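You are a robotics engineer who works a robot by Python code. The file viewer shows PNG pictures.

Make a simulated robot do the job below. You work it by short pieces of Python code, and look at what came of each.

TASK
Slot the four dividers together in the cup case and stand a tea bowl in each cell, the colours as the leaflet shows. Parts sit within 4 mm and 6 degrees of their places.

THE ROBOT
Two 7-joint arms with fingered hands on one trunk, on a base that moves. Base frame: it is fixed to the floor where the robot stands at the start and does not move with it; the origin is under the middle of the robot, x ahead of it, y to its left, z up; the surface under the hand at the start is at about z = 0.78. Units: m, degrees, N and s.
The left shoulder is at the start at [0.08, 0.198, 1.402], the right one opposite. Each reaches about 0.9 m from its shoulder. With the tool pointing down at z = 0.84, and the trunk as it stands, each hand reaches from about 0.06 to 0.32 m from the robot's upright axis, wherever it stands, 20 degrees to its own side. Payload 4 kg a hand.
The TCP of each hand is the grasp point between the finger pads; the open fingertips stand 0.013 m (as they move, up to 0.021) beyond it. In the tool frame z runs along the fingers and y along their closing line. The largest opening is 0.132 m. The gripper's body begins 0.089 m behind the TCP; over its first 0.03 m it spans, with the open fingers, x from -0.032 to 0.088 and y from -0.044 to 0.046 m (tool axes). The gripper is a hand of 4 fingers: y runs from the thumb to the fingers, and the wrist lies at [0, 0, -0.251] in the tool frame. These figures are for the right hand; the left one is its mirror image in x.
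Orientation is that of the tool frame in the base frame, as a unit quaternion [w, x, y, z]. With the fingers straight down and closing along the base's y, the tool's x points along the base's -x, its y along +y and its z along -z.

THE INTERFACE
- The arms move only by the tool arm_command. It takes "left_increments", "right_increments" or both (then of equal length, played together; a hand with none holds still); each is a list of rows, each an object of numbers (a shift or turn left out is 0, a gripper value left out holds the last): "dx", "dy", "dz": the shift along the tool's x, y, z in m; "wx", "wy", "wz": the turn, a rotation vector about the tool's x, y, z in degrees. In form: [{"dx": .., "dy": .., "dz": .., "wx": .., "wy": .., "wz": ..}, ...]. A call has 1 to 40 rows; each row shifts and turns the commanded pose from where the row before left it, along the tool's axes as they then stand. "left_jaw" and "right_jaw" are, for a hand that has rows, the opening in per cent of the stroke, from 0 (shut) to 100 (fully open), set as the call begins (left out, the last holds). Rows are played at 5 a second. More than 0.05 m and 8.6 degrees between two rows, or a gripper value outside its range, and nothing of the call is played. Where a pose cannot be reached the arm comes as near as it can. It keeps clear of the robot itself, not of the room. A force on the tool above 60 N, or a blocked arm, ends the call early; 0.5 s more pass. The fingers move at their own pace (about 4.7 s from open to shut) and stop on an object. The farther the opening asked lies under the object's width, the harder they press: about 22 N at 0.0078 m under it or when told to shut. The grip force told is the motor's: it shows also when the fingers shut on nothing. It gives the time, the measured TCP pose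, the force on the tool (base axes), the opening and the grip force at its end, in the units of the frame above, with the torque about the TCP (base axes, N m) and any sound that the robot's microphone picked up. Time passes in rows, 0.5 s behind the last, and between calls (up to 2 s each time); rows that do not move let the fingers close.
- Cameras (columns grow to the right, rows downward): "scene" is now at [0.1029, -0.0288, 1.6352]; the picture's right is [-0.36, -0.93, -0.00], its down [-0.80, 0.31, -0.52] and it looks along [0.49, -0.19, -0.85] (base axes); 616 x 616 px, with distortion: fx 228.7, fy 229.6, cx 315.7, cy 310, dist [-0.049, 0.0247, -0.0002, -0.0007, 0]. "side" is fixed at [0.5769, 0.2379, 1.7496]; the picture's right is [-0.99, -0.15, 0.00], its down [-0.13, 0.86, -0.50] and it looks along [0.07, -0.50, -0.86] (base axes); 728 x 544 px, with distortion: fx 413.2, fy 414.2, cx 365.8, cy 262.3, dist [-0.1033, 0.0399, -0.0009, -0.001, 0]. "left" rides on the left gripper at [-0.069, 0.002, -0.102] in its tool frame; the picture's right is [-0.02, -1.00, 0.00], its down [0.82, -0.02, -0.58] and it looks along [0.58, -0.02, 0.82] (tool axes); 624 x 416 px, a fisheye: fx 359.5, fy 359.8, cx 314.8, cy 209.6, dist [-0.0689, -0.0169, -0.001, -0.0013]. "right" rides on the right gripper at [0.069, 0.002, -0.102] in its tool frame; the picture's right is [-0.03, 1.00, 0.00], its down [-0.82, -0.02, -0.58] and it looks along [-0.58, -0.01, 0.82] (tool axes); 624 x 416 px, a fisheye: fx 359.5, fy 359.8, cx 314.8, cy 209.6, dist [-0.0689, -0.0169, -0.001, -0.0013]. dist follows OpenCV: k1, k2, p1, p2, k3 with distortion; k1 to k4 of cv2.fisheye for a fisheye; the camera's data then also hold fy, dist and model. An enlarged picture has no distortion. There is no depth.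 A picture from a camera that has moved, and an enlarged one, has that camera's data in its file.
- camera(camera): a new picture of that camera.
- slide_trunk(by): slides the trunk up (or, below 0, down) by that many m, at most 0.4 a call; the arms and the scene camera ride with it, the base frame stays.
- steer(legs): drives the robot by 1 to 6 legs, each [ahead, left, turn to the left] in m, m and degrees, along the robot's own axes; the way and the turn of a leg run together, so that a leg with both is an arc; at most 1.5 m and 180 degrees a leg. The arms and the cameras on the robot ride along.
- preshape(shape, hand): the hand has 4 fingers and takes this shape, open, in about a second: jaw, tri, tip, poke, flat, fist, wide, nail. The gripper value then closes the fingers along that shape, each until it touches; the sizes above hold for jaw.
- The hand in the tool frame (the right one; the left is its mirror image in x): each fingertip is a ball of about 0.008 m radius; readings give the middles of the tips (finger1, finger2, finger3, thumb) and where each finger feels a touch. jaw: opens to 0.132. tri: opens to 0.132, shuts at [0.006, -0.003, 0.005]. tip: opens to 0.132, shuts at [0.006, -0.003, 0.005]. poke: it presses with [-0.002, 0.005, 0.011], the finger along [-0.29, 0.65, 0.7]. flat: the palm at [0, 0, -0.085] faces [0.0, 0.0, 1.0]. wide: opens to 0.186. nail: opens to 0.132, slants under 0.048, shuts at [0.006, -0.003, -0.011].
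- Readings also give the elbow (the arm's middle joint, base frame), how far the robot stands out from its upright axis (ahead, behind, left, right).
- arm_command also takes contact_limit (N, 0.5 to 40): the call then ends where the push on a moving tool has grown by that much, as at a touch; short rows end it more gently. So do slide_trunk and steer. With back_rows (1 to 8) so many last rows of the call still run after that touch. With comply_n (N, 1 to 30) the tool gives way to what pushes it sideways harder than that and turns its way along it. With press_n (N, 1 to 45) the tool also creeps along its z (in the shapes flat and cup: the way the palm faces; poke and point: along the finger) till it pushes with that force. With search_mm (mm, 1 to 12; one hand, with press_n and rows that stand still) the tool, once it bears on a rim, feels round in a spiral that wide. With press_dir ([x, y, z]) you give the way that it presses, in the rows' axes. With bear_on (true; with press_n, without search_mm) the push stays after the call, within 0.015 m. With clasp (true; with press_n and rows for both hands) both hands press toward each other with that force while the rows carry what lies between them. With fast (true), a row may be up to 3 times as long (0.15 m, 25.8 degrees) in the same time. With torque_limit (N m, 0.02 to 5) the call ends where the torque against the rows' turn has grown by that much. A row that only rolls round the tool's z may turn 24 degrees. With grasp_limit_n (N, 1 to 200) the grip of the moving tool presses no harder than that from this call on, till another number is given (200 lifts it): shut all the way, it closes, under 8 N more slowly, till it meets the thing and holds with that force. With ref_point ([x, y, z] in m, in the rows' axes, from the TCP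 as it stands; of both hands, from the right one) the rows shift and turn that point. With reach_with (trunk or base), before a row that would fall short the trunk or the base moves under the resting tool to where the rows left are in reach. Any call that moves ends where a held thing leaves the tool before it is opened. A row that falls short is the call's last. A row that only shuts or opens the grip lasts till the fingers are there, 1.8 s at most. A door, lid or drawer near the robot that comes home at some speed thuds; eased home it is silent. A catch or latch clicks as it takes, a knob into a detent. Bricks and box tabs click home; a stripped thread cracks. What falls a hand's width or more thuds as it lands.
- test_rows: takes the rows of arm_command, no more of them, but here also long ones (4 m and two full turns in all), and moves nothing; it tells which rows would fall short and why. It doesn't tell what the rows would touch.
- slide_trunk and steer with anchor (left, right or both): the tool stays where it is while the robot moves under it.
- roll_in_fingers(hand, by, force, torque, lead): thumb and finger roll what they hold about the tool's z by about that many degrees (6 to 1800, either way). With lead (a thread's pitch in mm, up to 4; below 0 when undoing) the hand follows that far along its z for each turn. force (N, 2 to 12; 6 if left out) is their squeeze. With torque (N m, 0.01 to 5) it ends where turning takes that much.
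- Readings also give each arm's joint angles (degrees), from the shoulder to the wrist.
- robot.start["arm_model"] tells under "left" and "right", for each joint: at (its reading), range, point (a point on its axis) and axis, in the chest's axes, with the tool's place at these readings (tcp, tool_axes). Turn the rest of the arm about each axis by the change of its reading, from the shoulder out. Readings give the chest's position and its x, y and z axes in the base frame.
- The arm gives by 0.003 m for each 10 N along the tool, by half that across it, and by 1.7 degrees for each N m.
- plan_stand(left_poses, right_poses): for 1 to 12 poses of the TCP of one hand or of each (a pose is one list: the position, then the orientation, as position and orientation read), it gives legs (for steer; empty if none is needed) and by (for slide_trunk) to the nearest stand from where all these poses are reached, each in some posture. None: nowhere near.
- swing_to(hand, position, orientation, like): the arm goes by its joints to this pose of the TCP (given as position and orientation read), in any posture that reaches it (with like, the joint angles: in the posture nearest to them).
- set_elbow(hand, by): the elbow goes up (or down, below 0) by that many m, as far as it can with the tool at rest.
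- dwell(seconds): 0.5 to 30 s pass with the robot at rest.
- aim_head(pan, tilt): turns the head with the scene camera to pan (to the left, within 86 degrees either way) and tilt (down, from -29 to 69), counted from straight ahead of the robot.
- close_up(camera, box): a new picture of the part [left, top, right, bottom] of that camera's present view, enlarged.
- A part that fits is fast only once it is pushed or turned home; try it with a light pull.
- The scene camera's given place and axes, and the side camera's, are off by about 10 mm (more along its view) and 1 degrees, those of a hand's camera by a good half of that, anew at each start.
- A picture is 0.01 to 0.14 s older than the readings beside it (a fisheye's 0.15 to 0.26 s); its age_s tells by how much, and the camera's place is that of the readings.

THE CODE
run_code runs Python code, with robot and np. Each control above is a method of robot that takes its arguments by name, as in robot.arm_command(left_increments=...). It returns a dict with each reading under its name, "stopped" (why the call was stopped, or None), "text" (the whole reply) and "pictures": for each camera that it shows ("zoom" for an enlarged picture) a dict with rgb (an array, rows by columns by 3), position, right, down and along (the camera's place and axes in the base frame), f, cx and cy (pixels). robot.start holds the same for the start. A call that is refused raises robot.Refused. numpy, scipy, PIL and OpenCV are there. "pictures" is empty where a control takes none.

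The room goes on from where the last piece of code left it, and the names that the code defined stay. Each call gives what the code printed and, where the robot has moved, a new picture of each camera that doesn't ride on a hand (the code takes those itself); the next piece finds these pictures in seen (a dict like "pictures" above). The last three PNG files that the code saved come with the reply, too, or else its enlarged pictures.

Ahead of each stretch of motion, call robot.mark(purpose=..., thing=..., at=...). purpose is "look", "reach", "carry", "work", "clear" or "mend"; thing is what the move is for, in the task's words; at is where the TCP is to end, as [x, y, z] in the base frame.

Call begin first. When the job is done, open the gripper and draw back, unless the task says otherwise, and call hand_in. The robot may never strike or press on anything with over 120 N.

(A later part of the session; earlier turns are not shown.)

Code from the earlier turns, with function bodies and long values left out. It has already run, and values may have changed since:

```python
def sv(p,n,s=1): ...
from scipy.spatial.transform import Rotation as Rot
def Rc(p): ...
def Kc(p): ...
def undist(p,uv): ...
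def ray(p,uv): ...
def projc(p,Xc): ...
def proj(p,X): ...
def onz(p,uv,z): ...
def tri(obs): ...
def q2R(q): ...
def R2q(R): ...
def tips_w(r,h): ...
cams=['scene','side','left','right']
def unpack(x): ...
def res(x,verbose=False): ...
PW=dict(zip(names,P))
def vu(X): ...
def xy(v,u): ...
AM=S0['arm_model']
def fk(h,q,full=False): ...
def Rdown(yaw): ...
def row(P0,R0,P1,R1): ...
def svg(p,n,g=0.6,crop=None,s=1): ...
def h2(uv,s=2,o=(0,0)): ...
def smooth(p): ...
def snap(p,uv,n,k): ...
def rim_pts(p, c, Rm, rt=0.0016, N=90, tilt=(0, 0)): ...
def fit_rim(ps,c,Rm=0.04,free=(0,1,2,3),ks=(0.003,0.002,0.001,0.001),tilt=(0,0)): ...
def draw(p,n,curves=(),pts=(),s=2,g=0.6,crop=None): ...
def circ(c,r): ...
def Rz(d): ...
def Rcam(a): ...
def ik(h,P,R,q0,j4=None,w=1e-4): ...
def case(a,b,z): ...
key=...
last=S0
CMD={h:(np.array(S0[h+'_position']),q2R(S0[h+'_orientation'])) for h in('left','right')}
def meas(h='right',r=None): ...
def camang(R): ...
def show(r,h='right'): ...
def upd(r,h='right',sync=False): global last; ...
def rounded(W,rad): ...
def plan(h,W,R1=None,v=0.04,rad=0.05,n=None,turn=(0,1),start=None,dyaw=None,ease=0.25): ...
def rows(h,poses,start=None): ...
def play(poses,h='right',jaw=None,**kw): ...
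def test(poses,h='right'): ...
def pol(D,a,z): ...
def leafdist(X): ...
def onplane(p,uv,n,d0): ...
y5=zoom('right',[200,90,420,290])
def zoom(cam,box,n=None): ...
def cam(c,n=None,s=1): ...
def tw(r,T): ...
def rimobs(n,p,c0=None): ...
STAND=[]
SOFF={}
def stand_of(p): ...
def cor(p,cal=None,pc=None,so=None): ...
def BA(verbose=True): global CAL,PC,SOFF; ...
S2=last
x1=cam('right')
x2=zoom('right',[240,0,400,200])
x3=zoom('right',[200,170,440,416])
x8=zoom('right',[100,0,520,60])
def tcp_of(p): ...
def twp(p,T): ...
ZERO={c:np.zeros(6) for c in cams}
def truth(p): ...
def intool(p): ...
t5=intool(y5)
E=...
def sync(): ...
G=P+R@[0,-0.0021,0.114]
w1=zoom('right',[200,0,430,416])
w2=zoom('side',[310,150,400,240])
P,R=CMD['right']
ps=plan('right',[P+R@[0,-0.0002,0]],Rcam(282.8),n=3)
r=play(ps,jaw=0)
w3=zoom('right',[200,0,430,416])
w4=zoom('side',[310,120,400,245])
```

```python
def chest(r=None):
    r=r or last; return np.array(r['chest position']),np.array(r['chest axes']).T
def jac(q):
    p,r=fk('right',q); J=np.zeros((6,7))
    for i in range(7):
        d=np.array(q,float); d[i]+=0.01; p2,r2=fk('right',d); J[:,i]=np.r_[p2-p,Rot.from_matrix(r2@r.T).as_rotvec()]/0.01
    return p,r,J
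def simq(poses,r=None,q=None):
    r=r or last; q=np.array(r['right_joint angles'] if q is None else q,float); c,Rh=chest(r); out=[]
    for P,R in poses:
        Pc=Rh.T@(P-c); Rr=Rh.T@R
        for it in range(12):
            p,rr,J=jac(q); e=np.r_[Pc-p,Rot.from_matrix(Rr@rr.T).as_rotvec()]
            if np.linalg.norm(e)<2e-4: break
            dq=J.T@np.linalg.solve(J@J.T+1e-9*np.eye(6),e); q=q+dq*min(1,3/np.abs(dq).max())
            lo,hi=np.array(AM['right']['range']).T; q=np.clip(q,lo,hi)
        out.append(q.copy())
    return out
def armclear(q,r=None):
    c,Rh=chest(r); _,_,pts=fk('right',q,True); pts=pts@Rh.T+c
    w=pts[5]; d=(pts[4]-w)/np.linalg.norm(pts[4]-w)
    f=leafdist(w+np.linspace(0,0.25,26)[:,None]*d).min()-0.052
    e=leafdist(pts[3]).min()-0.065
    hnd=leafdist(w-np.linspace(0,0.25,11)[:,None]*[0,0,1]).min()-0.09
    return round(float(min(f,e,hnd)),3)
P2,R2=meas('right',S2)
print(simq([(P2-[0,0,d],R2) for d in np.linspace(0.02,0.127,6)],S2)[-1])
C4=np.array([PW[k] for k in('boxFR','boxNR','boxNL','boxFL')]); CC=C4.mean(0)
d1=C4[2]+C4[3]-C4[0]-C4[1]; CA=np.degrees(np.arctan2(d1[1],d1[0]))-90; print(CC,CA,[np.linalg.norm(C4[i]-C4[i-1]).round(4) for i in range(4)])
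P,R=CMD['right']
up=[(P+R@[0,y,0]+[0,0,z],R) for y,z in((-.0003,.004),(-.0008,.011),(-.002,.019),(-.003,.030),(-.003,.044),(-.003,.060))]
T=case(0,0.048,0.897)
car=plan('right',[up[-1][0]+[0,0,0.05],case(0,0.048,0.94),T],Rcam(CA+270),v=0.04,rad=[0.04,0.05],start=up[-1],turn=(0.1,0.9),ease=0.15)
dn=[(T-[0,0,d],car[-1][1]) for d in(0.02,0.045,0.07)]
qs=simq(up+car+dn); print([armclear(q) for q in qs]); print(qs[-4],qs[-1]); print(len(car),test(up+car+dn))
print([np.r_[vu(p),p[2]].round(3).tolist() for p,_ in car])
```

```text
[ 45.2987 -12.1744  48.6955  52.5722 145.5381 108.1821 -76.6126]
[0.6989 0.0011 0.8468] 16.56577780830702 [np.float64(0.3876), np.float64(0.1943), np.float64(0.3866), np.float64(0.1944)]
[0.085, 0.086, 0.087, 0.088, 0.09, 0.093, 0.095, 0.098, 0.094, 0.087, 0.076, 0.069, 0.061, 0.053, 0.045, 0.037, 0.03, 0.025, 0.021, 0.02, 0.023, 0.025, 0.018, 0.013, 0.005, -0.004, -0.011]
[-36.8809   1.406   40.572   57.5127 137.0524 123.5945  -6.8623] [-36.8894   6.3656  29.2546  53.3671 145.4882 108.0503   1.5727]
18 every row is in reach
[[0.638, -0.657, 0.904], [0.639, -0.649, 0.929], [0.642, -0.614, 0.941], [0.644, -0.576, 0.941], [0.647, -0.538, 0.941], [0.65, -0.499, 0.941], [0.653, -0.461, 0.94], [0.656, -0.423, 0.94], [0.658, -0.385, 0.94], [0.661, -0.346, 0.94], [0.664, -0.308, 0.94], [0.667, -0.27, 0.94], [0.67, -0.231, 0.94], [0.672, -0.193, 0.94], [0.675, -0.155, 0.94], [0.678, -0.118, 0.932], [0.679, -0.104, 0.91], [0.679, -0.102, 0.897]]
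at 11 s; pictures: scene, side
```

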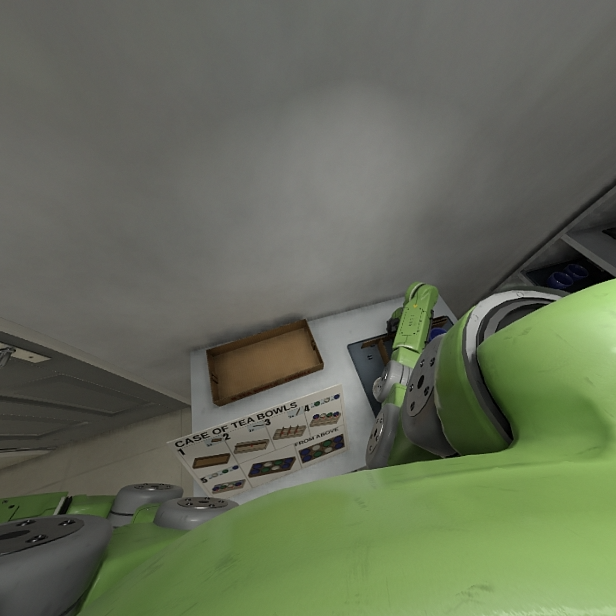

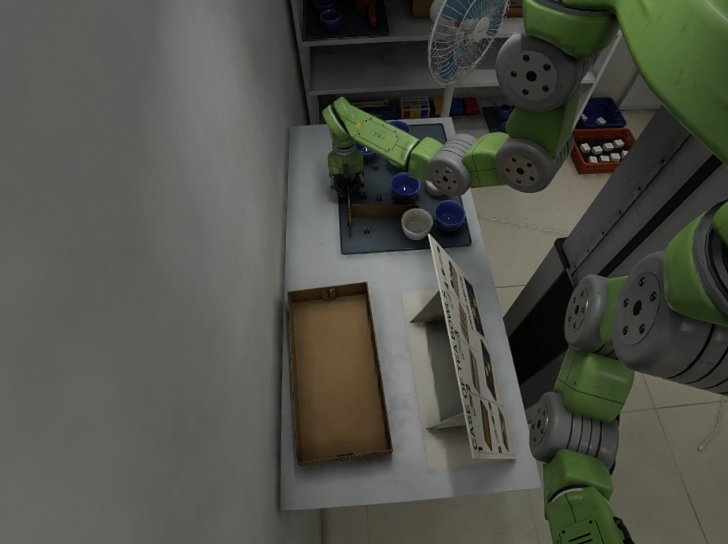

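```python
c,Rh=chest()
car=plan('right',[up[-1][0]+[0,0,0.02],case(0,0.0,0.91),T],Rcam(CA+270),v=0.04,rad=[0.02,0.05],start=up[-1],turn=(0.1,0.9),ease=0.2)
q1=simq(up)[-1]; print(q1,(fk('right',q1,True)[2][3]@Rh.T+c))
for j4 in (10,20,30,40):
    q,e=ik('right',Rh.T@(up[-1][0]-c),Rh.T@up[-1][1],q1,j4=j4)
    qs=simq(car+dn,q=q); print(j4,q.round(0),'elbow',(fk('right',q,True)[2][3]@Rh.T+c)[2].round(3),'min clr',min(armclear(x) for x in qs),'j2min',min(x[1] for x in qs).round(0),'j3max',max(x[2] for x in qs).round(0),qs[-1].round(0))
for n,Pk,a in key:
    if n[0] in 'cs':
        print(n,[armclear(ik('right',Rh.T@(np.r_[Pk[:2],0.835]-c),Rh.T@Rcam(a),[-20,0,50,j4,145,100,80],j4=j4)[0]) for j4 in(10,20,30,40,50)])
```

```text
[ 44.4717 -15.4029  57.3231  55.2027 139.2862 119.8037 -82.364 ] [ 0.4953 -0.3562  1.1396]
10 [ 44. -22.  93.  10. 151.  97. -71.] elbow 1.226 min clr 0.028 j2min -48.0 j3max 95.0 [-37.  -1.  56.  25. 151.  96.   7.]
20 [ 44. -23.  87.  20. 149. 102. -73.] elbow 1.207 min clr 0.028 j2min -48.0 j3max 95.0 [-37.  -1.  56.  25. 151.  96.   7.]
30 [ 44. -22.  80.  30. 146. 107. -75.] elbow 1.188 min clr 0.021 j2min -47.0 j3max 90.0 [-37.  -0.  53.  29. 150.  98.   6.]
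40 [ 44. -20.  72.  40. 144. 112. -78.] elbow 1.169 min clr 0.009 j2min -42.0 j3max 80.0 [-37.   1.  45.  38. 149. 102.   5.]
s1 [0.058, 0.043, 0.028, 0.015, 0.004]
s3 [0.052, 0.038, 0.025, 0.01, -0.004]
c13 [0.1, 0.085, 0.073, 0.066, 0.069]
c11 [0.072, 0.057, 0.044, 0.033, 0.023]
c1-1 [0.061, 0.046, 0.031, 0.018, 0.007]
c1-3 [0.058, 0.043, 0.027, 0.013, 0.0]
c-13 [0.049, 0.036, 0.022, 0.008, -0.004]
c-11 [0.043, 0.031, 0.019, 0.006, -0.007]
c-1-1 [0.045, 0.034, 0.023, 0.011, -0.001]
c-1-3 [0.036, 0.036, 0.027, 0.016, 0.005]
at 11 s; pictures: none, as the robot has not moved
```

```python
w5=zoom('side',[310,70,580,230]); w6=zoom('scene',[350,270,470,440])
q=np.array(last['right_joint angles']); pts=fk('right',q,True)[2]@Rh.T+c; print(pts, fk('right',q)[0]@Rh.T+c)
w=pts[5]; d=(pts[4]-w)/np.linalg.norm(pts[4]-w); lat=np.cross([0,0,1],-d); lat/=np.linalg.norm(lat); upv=np.cross(-d,lat)
def ln(a,b): return np.array([w+a*lat+b*upv+t*d for t in np.linspace(0,0.27,5)])
def ring(cn,r,a): t=np.linspace(0,2*np.pi,50); return cn+a*lat+r*(np.cos(t)[:,None]*d+np.sin(t)[:,None]*upv)
cv=[ln(0,0),ln(0.035,-0.04),ln(0.035,0.04),ln(-0.035,0.04),ring(pts[3],0.05,0.04)]
draw(w5,'a.png',cv); draw(w6,'b.png',cv)
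```

```text
[[ 0.4123 -0.3106  1.5023]
 [ 0.4123 -0.3106  1.4023]
 [ 0.3824 -0.294   1.2379]
 [ 0.4946 -0.3568  1.124 ]
 [ 0.5794 -0.4042  1.0863]
 [ 0.7604 -0.5053  1.0829]
 [ 0.7604 -0.5053  1.0129]] [ 0.7604 -0.5052  0.8316]
at 11 s; pictures: a.png, b.png
```

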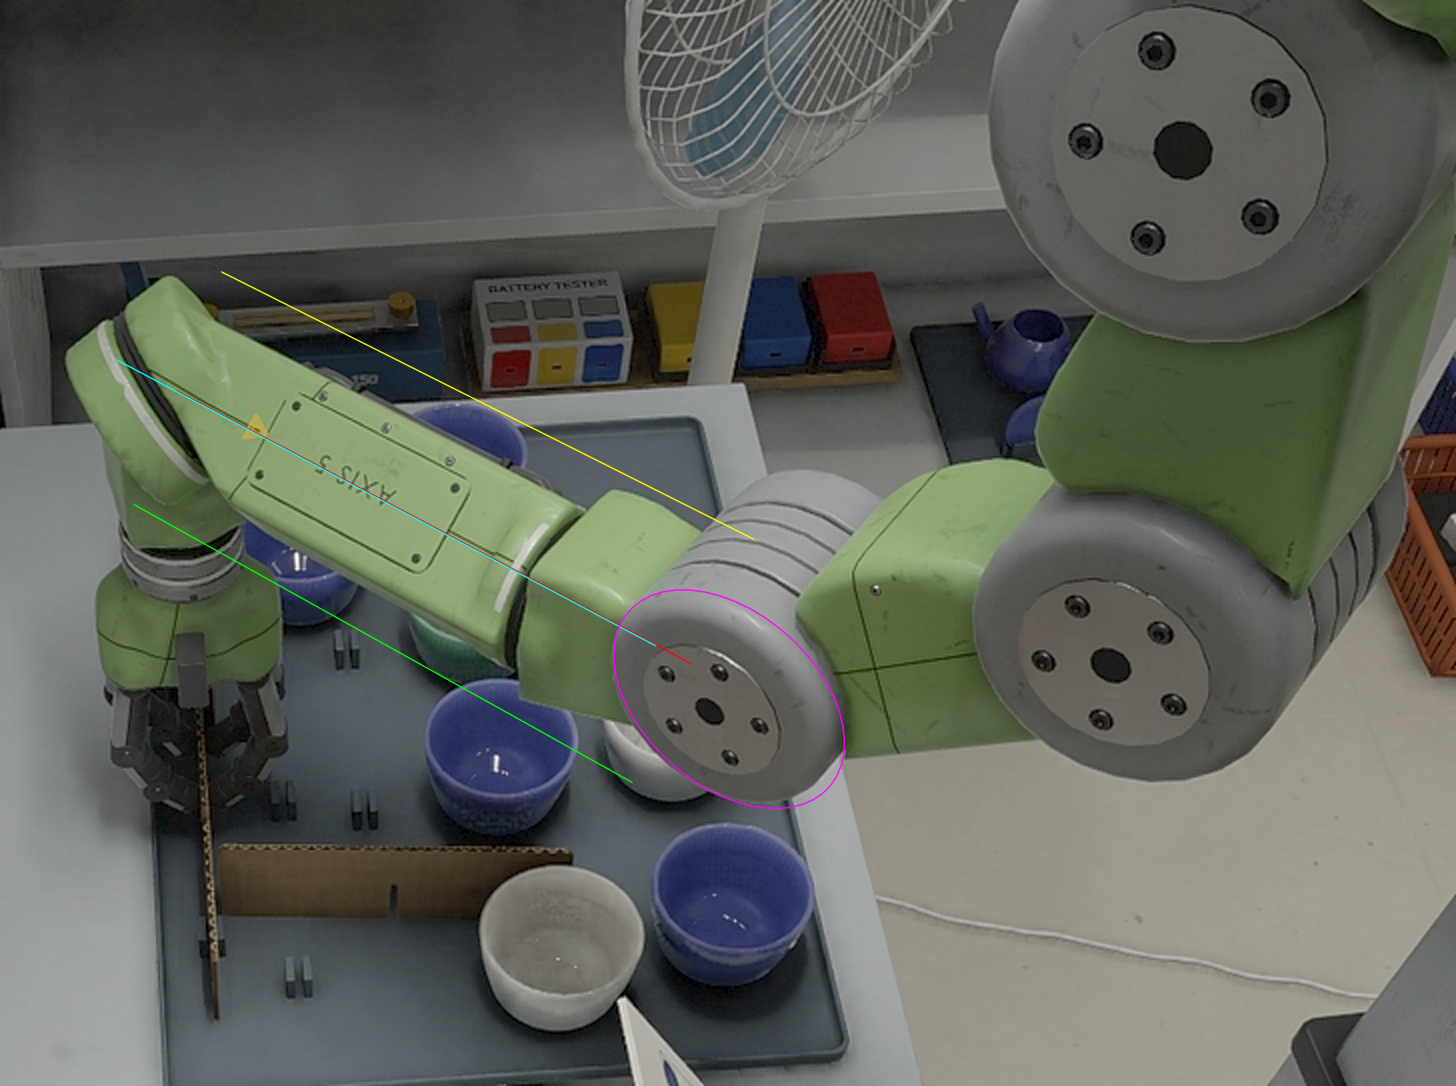

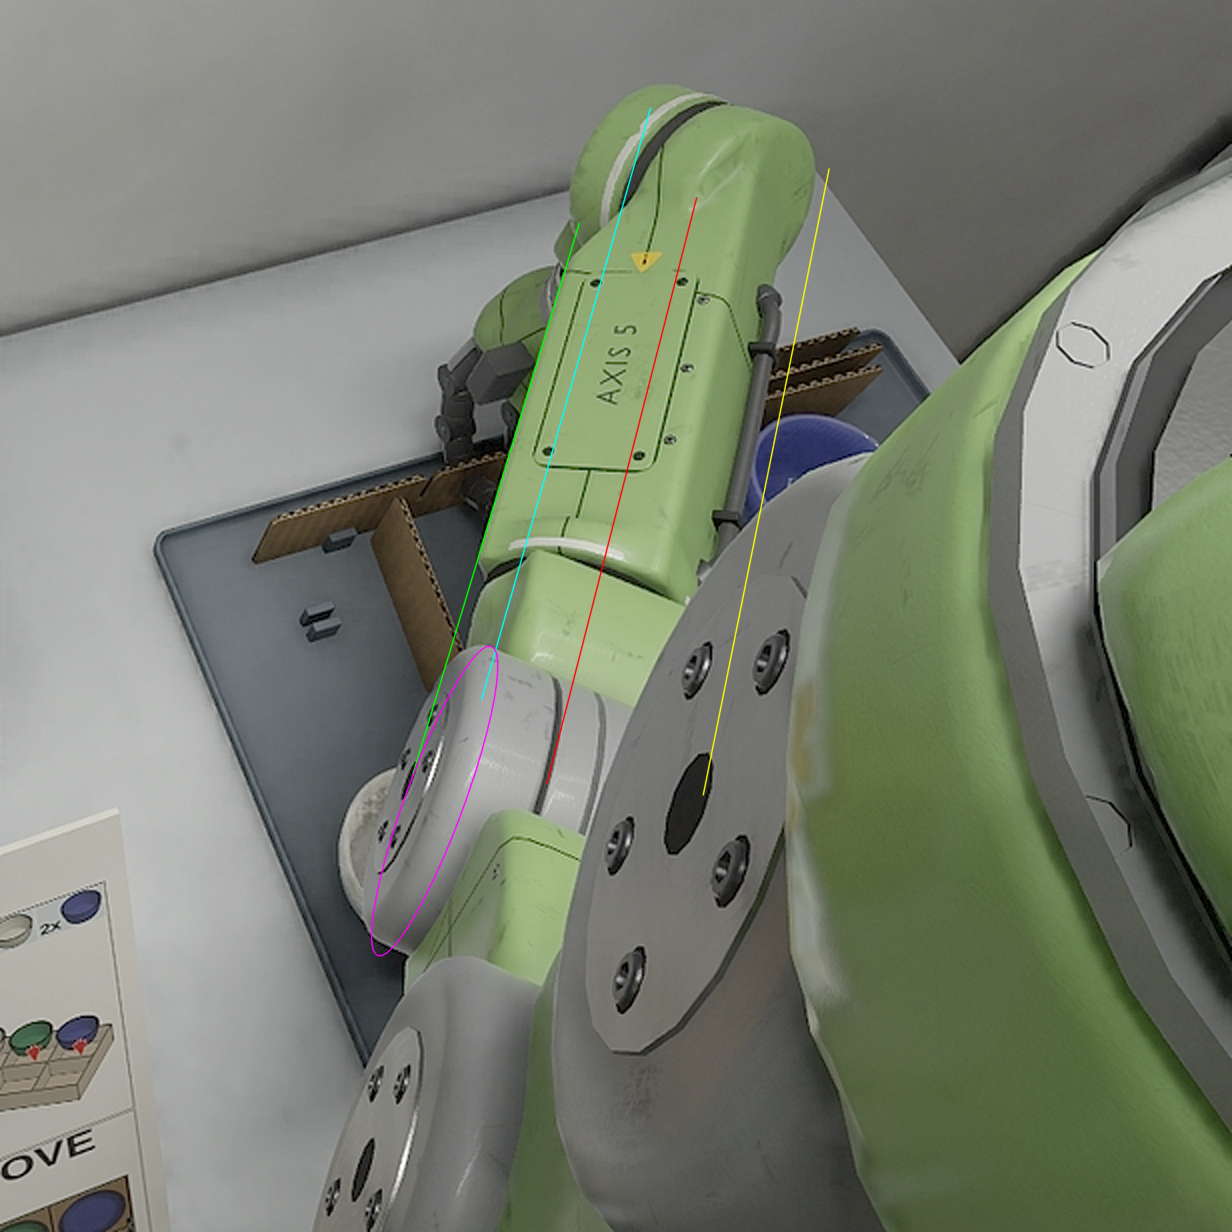

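```python
def armclear(q,r=None):
    c,Rh=chest(r); _,_,pts=fk('right',q,True); pts=pts@Rh.T+c
    w=pts[5]; d=(pts[4]-w)/np.linalg.norm(pts[4]-w)
    f=leafdist(w+np.linspace(0,0.25,26)[:,None]*d).min()-0.043
    e=leafdist(pts[3]).min()-0.06
    hnd=leafdist(w-np.linspace(0,0.25,11)[:,None]*[0,0,1]).min()-0.09
    return round(float(min(f,e,hnd)),3)
robot.mark(purpose='carry',thing='long divider',at=case(0,0.048,0.827).tolist())
upp=up+[(up[-1][0]+[0,0,0.012],up[-1][1]),(up[-1][0]+[0,0,0.018],up[-1][1])]
play(upp)
r=robot.set_elbow(hand='right',by=0.06); upd(r)
p=sync(); print(CMD['right'][0],camang(CMD['right'][1]),CMD['right'][1][:,2])
w7=zoom('right',[200,0,430,416]); svg(w7,'a.png',s=2)
w8=zoom('side',[310,100,400,245]); svg(w8,'b.png',s=2)
```

```text
t 12.8 stop None | P [ 0.7643 -0.5036  0.9087] cam 282.98 zax [ 0.0031 -0.0025] | F [-0.2, 0.2, 0.6] T [0.02, 0.03, 0.03] w 0.0 g 22.5 | q [44.8, -17.1, 60.7, 56.2, 136.9, 123.9, -85.2] elb [0.4917, -0.3535, 1.144] chest z 1.4019
    {'right_touch': [[0.0181, 0.002, 0.0042], [-0.018, 0.0022, 0.0034], [-0.0177, -0.0009, 0.0056], [0.0179, -0.0014, 0.0041]], "right joints allow a turn about the tool's z of": [270.0, -90.0]}
t 13.8 stop None | P [ 0.7645 -0.5035  0.9083] cam 282.98 zax [ 0.0016 -0.0012] | F [0.4, 0.2, -0.5] T [0.0, 0.01, 0.0] w 0.0 g 22.1 | q [44.8, -17.5, 62.1, 54.2, 137.7, 122.5, -84.3] elb [0.4947, -0.355, 1.147] chest z 1.4035
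    {'right_touch': [[0.0185, 0.0018, 0.0038], [-0.0177, 0.0015, 0.0041], [-0.0185, -0.0018, 0.005], [0.0174, -0.0008, 0.0041]]}
[ 0.7634 -0.5026  0.9094] 282.8810396191432 [-0.0002 -0.0016 -1.    ]
at 14 s; pictures: scene, side, a.png, b.png
```

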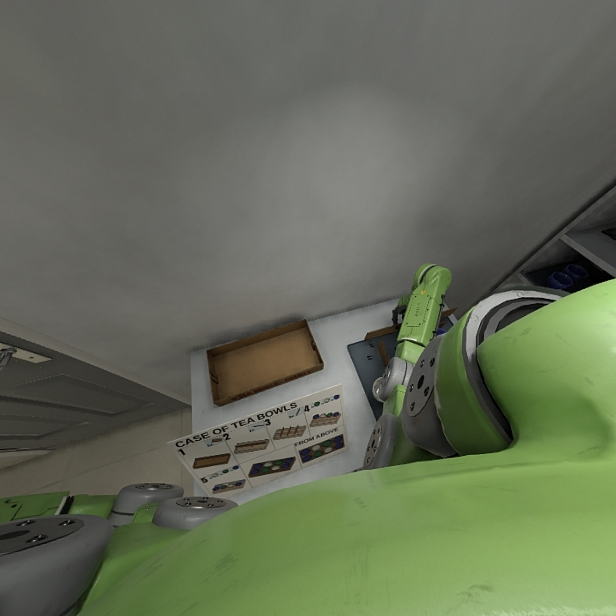

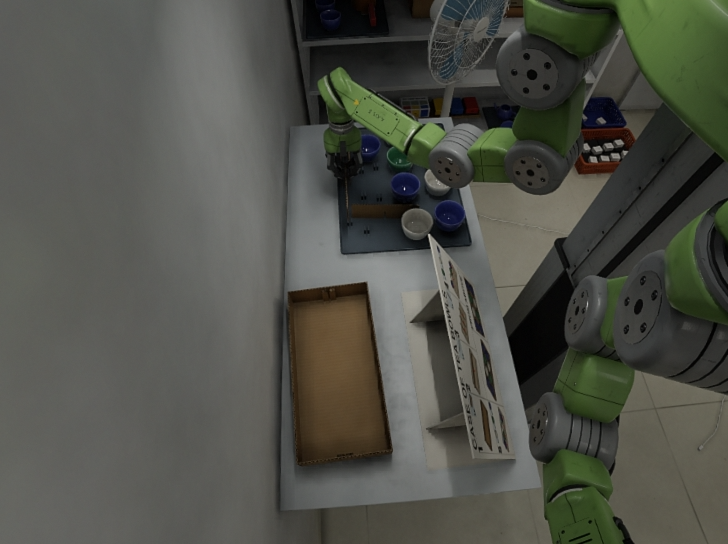

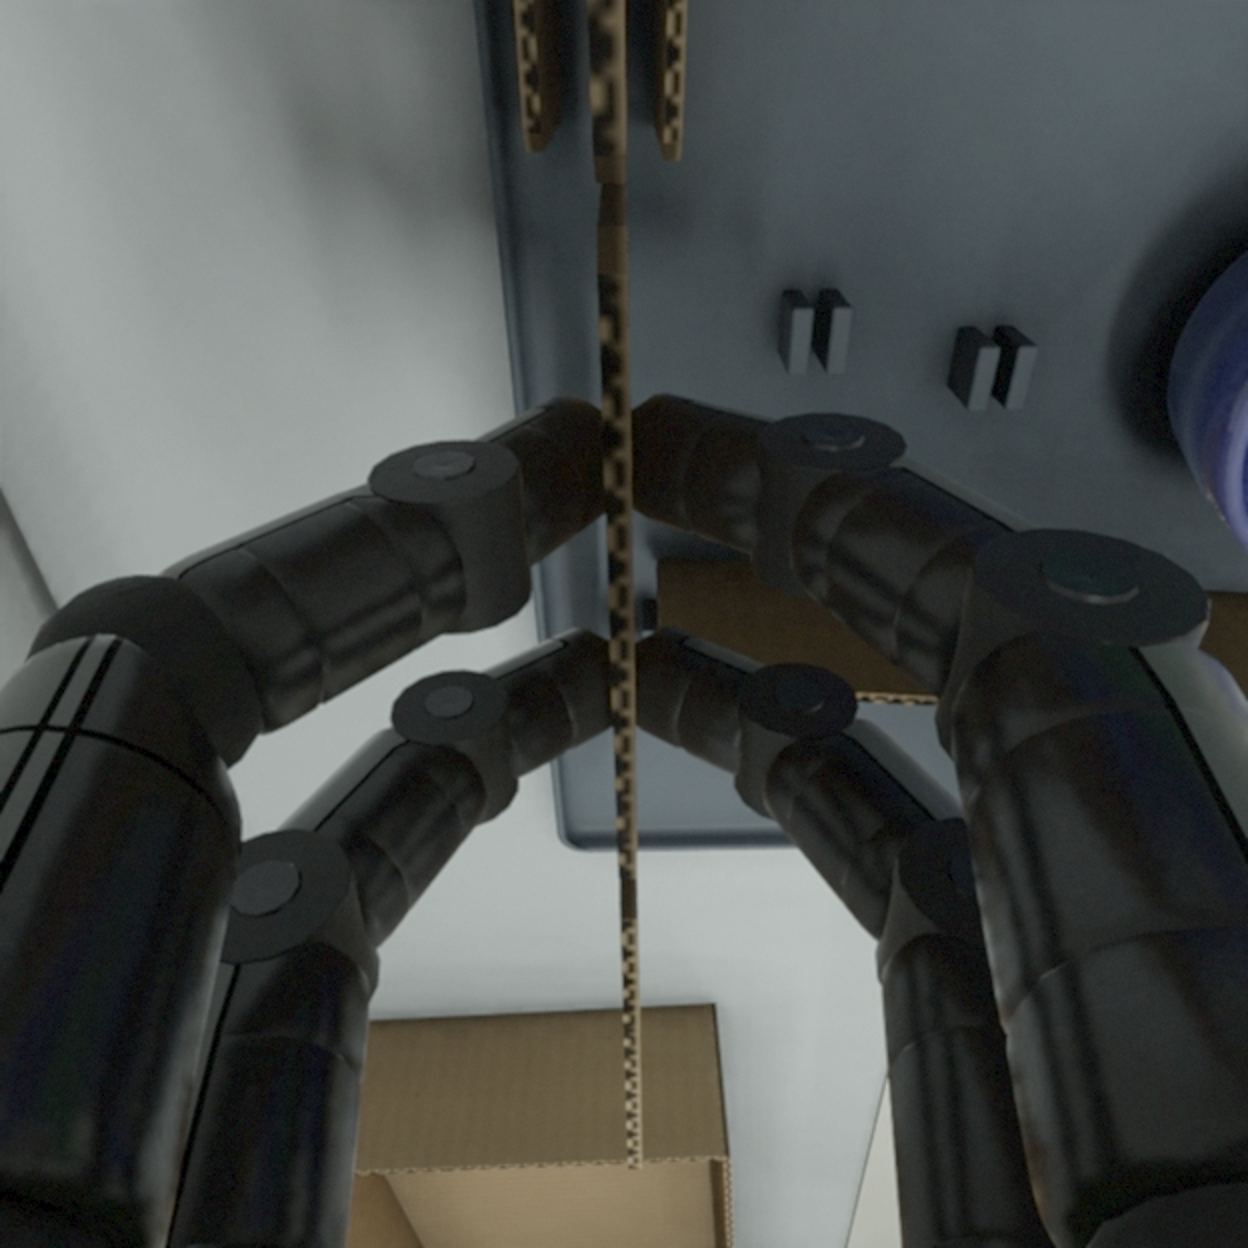

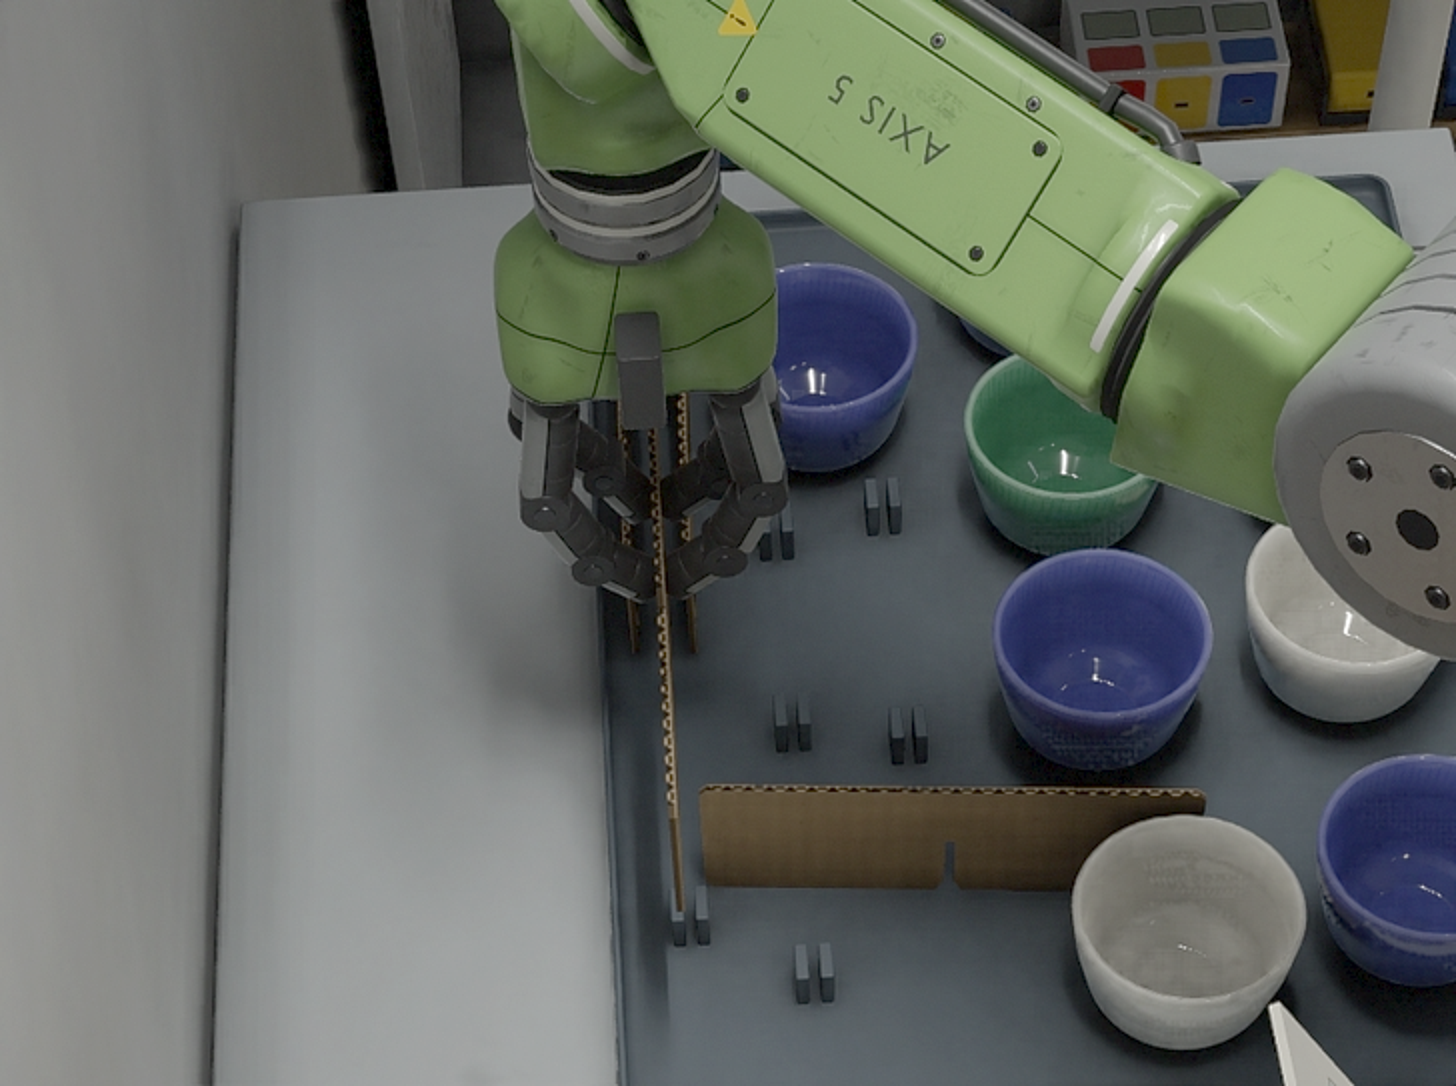

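```python
print(r['text'][-600:])
def ikw(P,R,q0,j4): 
    c,Rh=chest(); return ik('right',Rh.T@(np.array(P)-c),Rh.T@R,q0,j4=j4)[0]
def fkw(q): c,Rh=chest(); p,r_=fk('right',q); return Rh@p+c,Rh@r_
def swingsim(qa,qb,n=8):
    for t in np.linspace(0,1,n+1):
        q=qa+(qb-qa)*t; p,r_=fkw(q); print(np.r_[vu(p),p[2]].round(3),'tilt',np.degrees(np.arccos(-r_[2,2])).round(1),'xz',r_[2,0].round(3),'cam',camang(r_).round(1),'clr',armclear(q))
RT=Rcam(CA+270)
M=case(-0.01,-0.06,0.94); T=case(0,0.048,0.905)
car=plan('right',[M],RT,v=0.04,ease=0.2)
qs=simq(car); print(len(car),[armclear(q) for q in qs],qs[-1],test(car))
qb=ikw(T,RT,qs[-1],22); print(qb); swingsim(qs[-1],qb)
print([armclear(q) for q in simq([(T-[0,0,d],RT) for d in(0.02,0.05,0.078)],q=qb)])
```

```text
[-0.0178, 0.0071, 0.0049], [-0.0179, -0.0066, 0.006], [0.0183, -0.0051, 0.0044]]
right_touch: [[0.0185, 0.0018, 0.0038], [-0.0177, 0.0015, 0.0041], [-0.0185, -0.0018, 0.005], [0.0174, -0.0008, 0.0041]]
right_joint angles: [44.8, -17.5, 62.1, 54.2, 137.7, 122.5, -84.3]
right_elbow: [0.4947, -0.355, 1.147]
trunk travel left (down, up): [-0.811, 0.029]
robot x, y, heading: [0.2805, -0.1398, 15.9]
stands out: [0.419, 0.275, 0.627, 0.574]
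chest position: [0.2842, -0.1417, 1.4035]
chest axes: [[0.9622, 0.2724, -0.0011], [-0.2724, 0.9622, 0.0001], [0.0011, 0.0002, 1.0]]
head pan, tilt: [-21.1, 58.6]
14 [0.099, 0.095, 0.091, 0.081, 0.074, 0.067, 0.06, 0.053, 0.046, 0.041, 0.037, 0.034, 0.033, 0.034] [-24.6511 -19.1594  60.1493  64.9954 130.0267 134.493  -26.1026] every row is in reach
[-36.8468  -8.0072  74.0818  22.0852 146.0355 106.8913   2.0954]
code35:8: RuntimeWarning: invalid value encountered in arccos
  q=qa+(qb-qa)*t; p,r_=fkw(q); print(np.r_[vu(p),p[2]].round(3),'tilt',np.degrees(np.arccos(-r_[2,2])).round(1),'xz',r_[2,0].round(3),'cam',camang(r_).round(1),'clr',armclear(q))
[ 0.677 -0.211  0.94 ] tilt nan xz 0.0 cam 286.6 clr 0.034
[ 0.681 -0.198  0.935] tilt 0.4 xz 0.007 cam 286.8 clr 0.037
[ 0.684 -0.185  0.929] tilt 0.7 xz 0.012 cam 287.0 clr 0.042
[ 0.687 -0.172  0.925] tilt 0.8 xz 0.015 cam 287.1 clr 0.047
[ 0.688 -0.158  0.92 ] tilt 0.9 xz 0.015 cam 287.2 clr 0.052
[ 0.687 -0.144  0.916] tilt 0.8 xz 0.014 cam 287.2 clr 0.058
[ 0.686 -0.13   0.912] tilt 0.6 xz 0.011 cam 287.1 clr 0.064
[ 0.683 -0.116  0.908] tilt 0.4 xz 0.006 cam 286.9 clr 0.071
[ 0.679 -0.102  0.905] tilt nan xz 0.0 cam 286.6 clr 0.077
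[0.068, 0.055, 0.044]
at 14 s; pictures: scene, side
```

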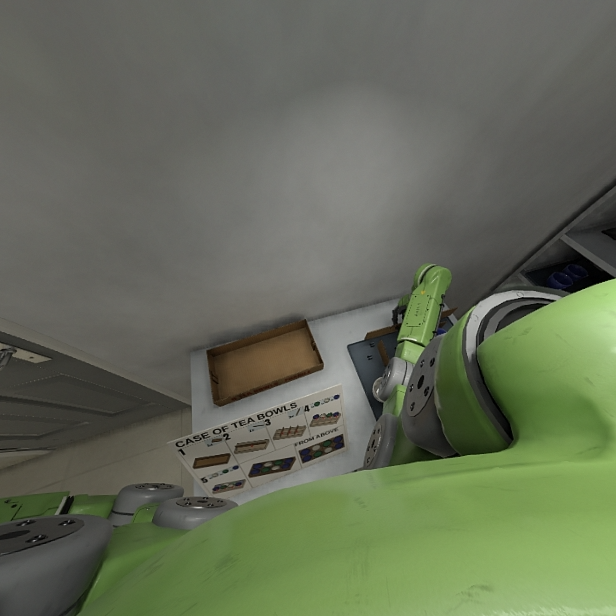

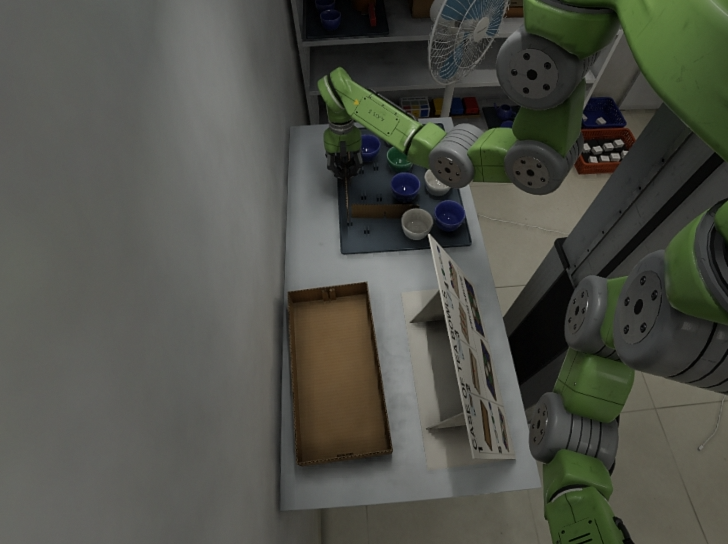

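```python
def toread(P,R):
    o=SOFF.get(len(STAND),np.zeros(3)); Ro=Rot.from_rotvec([0,0,o[2]]).as_matrix(); c=np.array([0.7,-0.25,0])
    return Ro.T@(np.array(P)-c-[o[0],o[1],0])+c,Ro.T@R
def swing(P,R,q):
    Pp,Rp=toread(P,R)
    r=robot.swing_to(hand='right',position=Pp.tolist(),orientation=R2q(Rp),like=[float(x) for x in q]); CMD['right']=(np.array(P),R); return upd(r)
r=play(car)
if not r['stopped']:
    swing(T,RT,qb)
p=sync(); print(T,CMD['right'][0],camang(CMD['right'][1]),CMD['right'][1][:,2],armclear(np.array(last['right_joint angles'])))
def zat(c,X,half):
    p=cam(c); uv=proj(cor(p),X)[0]; Hh,Ww=p['rgb'].shape[:2]; hy=half*(Hh/Ww if c=='side' else 1)
    return zoom(c,[max(0,uv[0]-half),max(0,uv[1]-hy),min(Ww,uv[0]+half),min(Hh,uv[1]+hy)])
v1=zat('scene',case(0,0,0.87),70); svg(v1,'a.png',s=2)
v2=zoom('side',[250,270,450,490]); svg(v2,'b.png',s=2)
v3=zoom('right',[200,0,430,416]); svg(v3,'c.png',s=2)
```

```text
t 17.8 stop None | P [ 0.7046 -0.06    0.9398] cam 286.67 zax [ 0.0008 -0.0056] | F [0.4, -0.7, -0.2] T [0.01, 0.02, 0.0] w 0.0 g 22.0 | q [-24.8, -19.0, 58.6, 67.0, 129.0, 135.6, -27.0] elb [0.474, -0.2553, 1.1395] chest z 1.4047
    {'right_touch': [[0.0178, 0.0021, 0.0044], [-0.0182, 0.0021, 0.0045], [-0.0175, -0.0006, 0.005], [0.0179, -0.0011, 0.0041]], "right joints allow a turn about the tool's z of": [220.0, -160.0]}
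t 19.5 stop None | P [0.686  0.0456 0.9048] cam 286.42 zax [-0.0012 -0.0016] | F [-0.3, 0.4, -0.3] T [0.01, -0.01, 0.01] w 0.0 g 21.8 | q [-36.8, -0.5, 43.8, 56.1, 137.0, 123.5, -6.9] elb [0.4997, -0.1998, 1.1437] chest z 1.4082
    {'right_touch': [[0.0178, 0.0023, 0.0037], [-0.0182, 0.0015, 0.0045], [-0.0183, -0.0013, 0.0046], [0.0172, -0.0008, 0.0038]]}
[0.6852 0.0471 0.905 ] [0.6865 0.0475 0.9049] 286.3809155815783 [-0.0003 -0.0034 -1.    ] 0.03
at 19 s; pictures: scene, side, a.png, b.png, c.png
```

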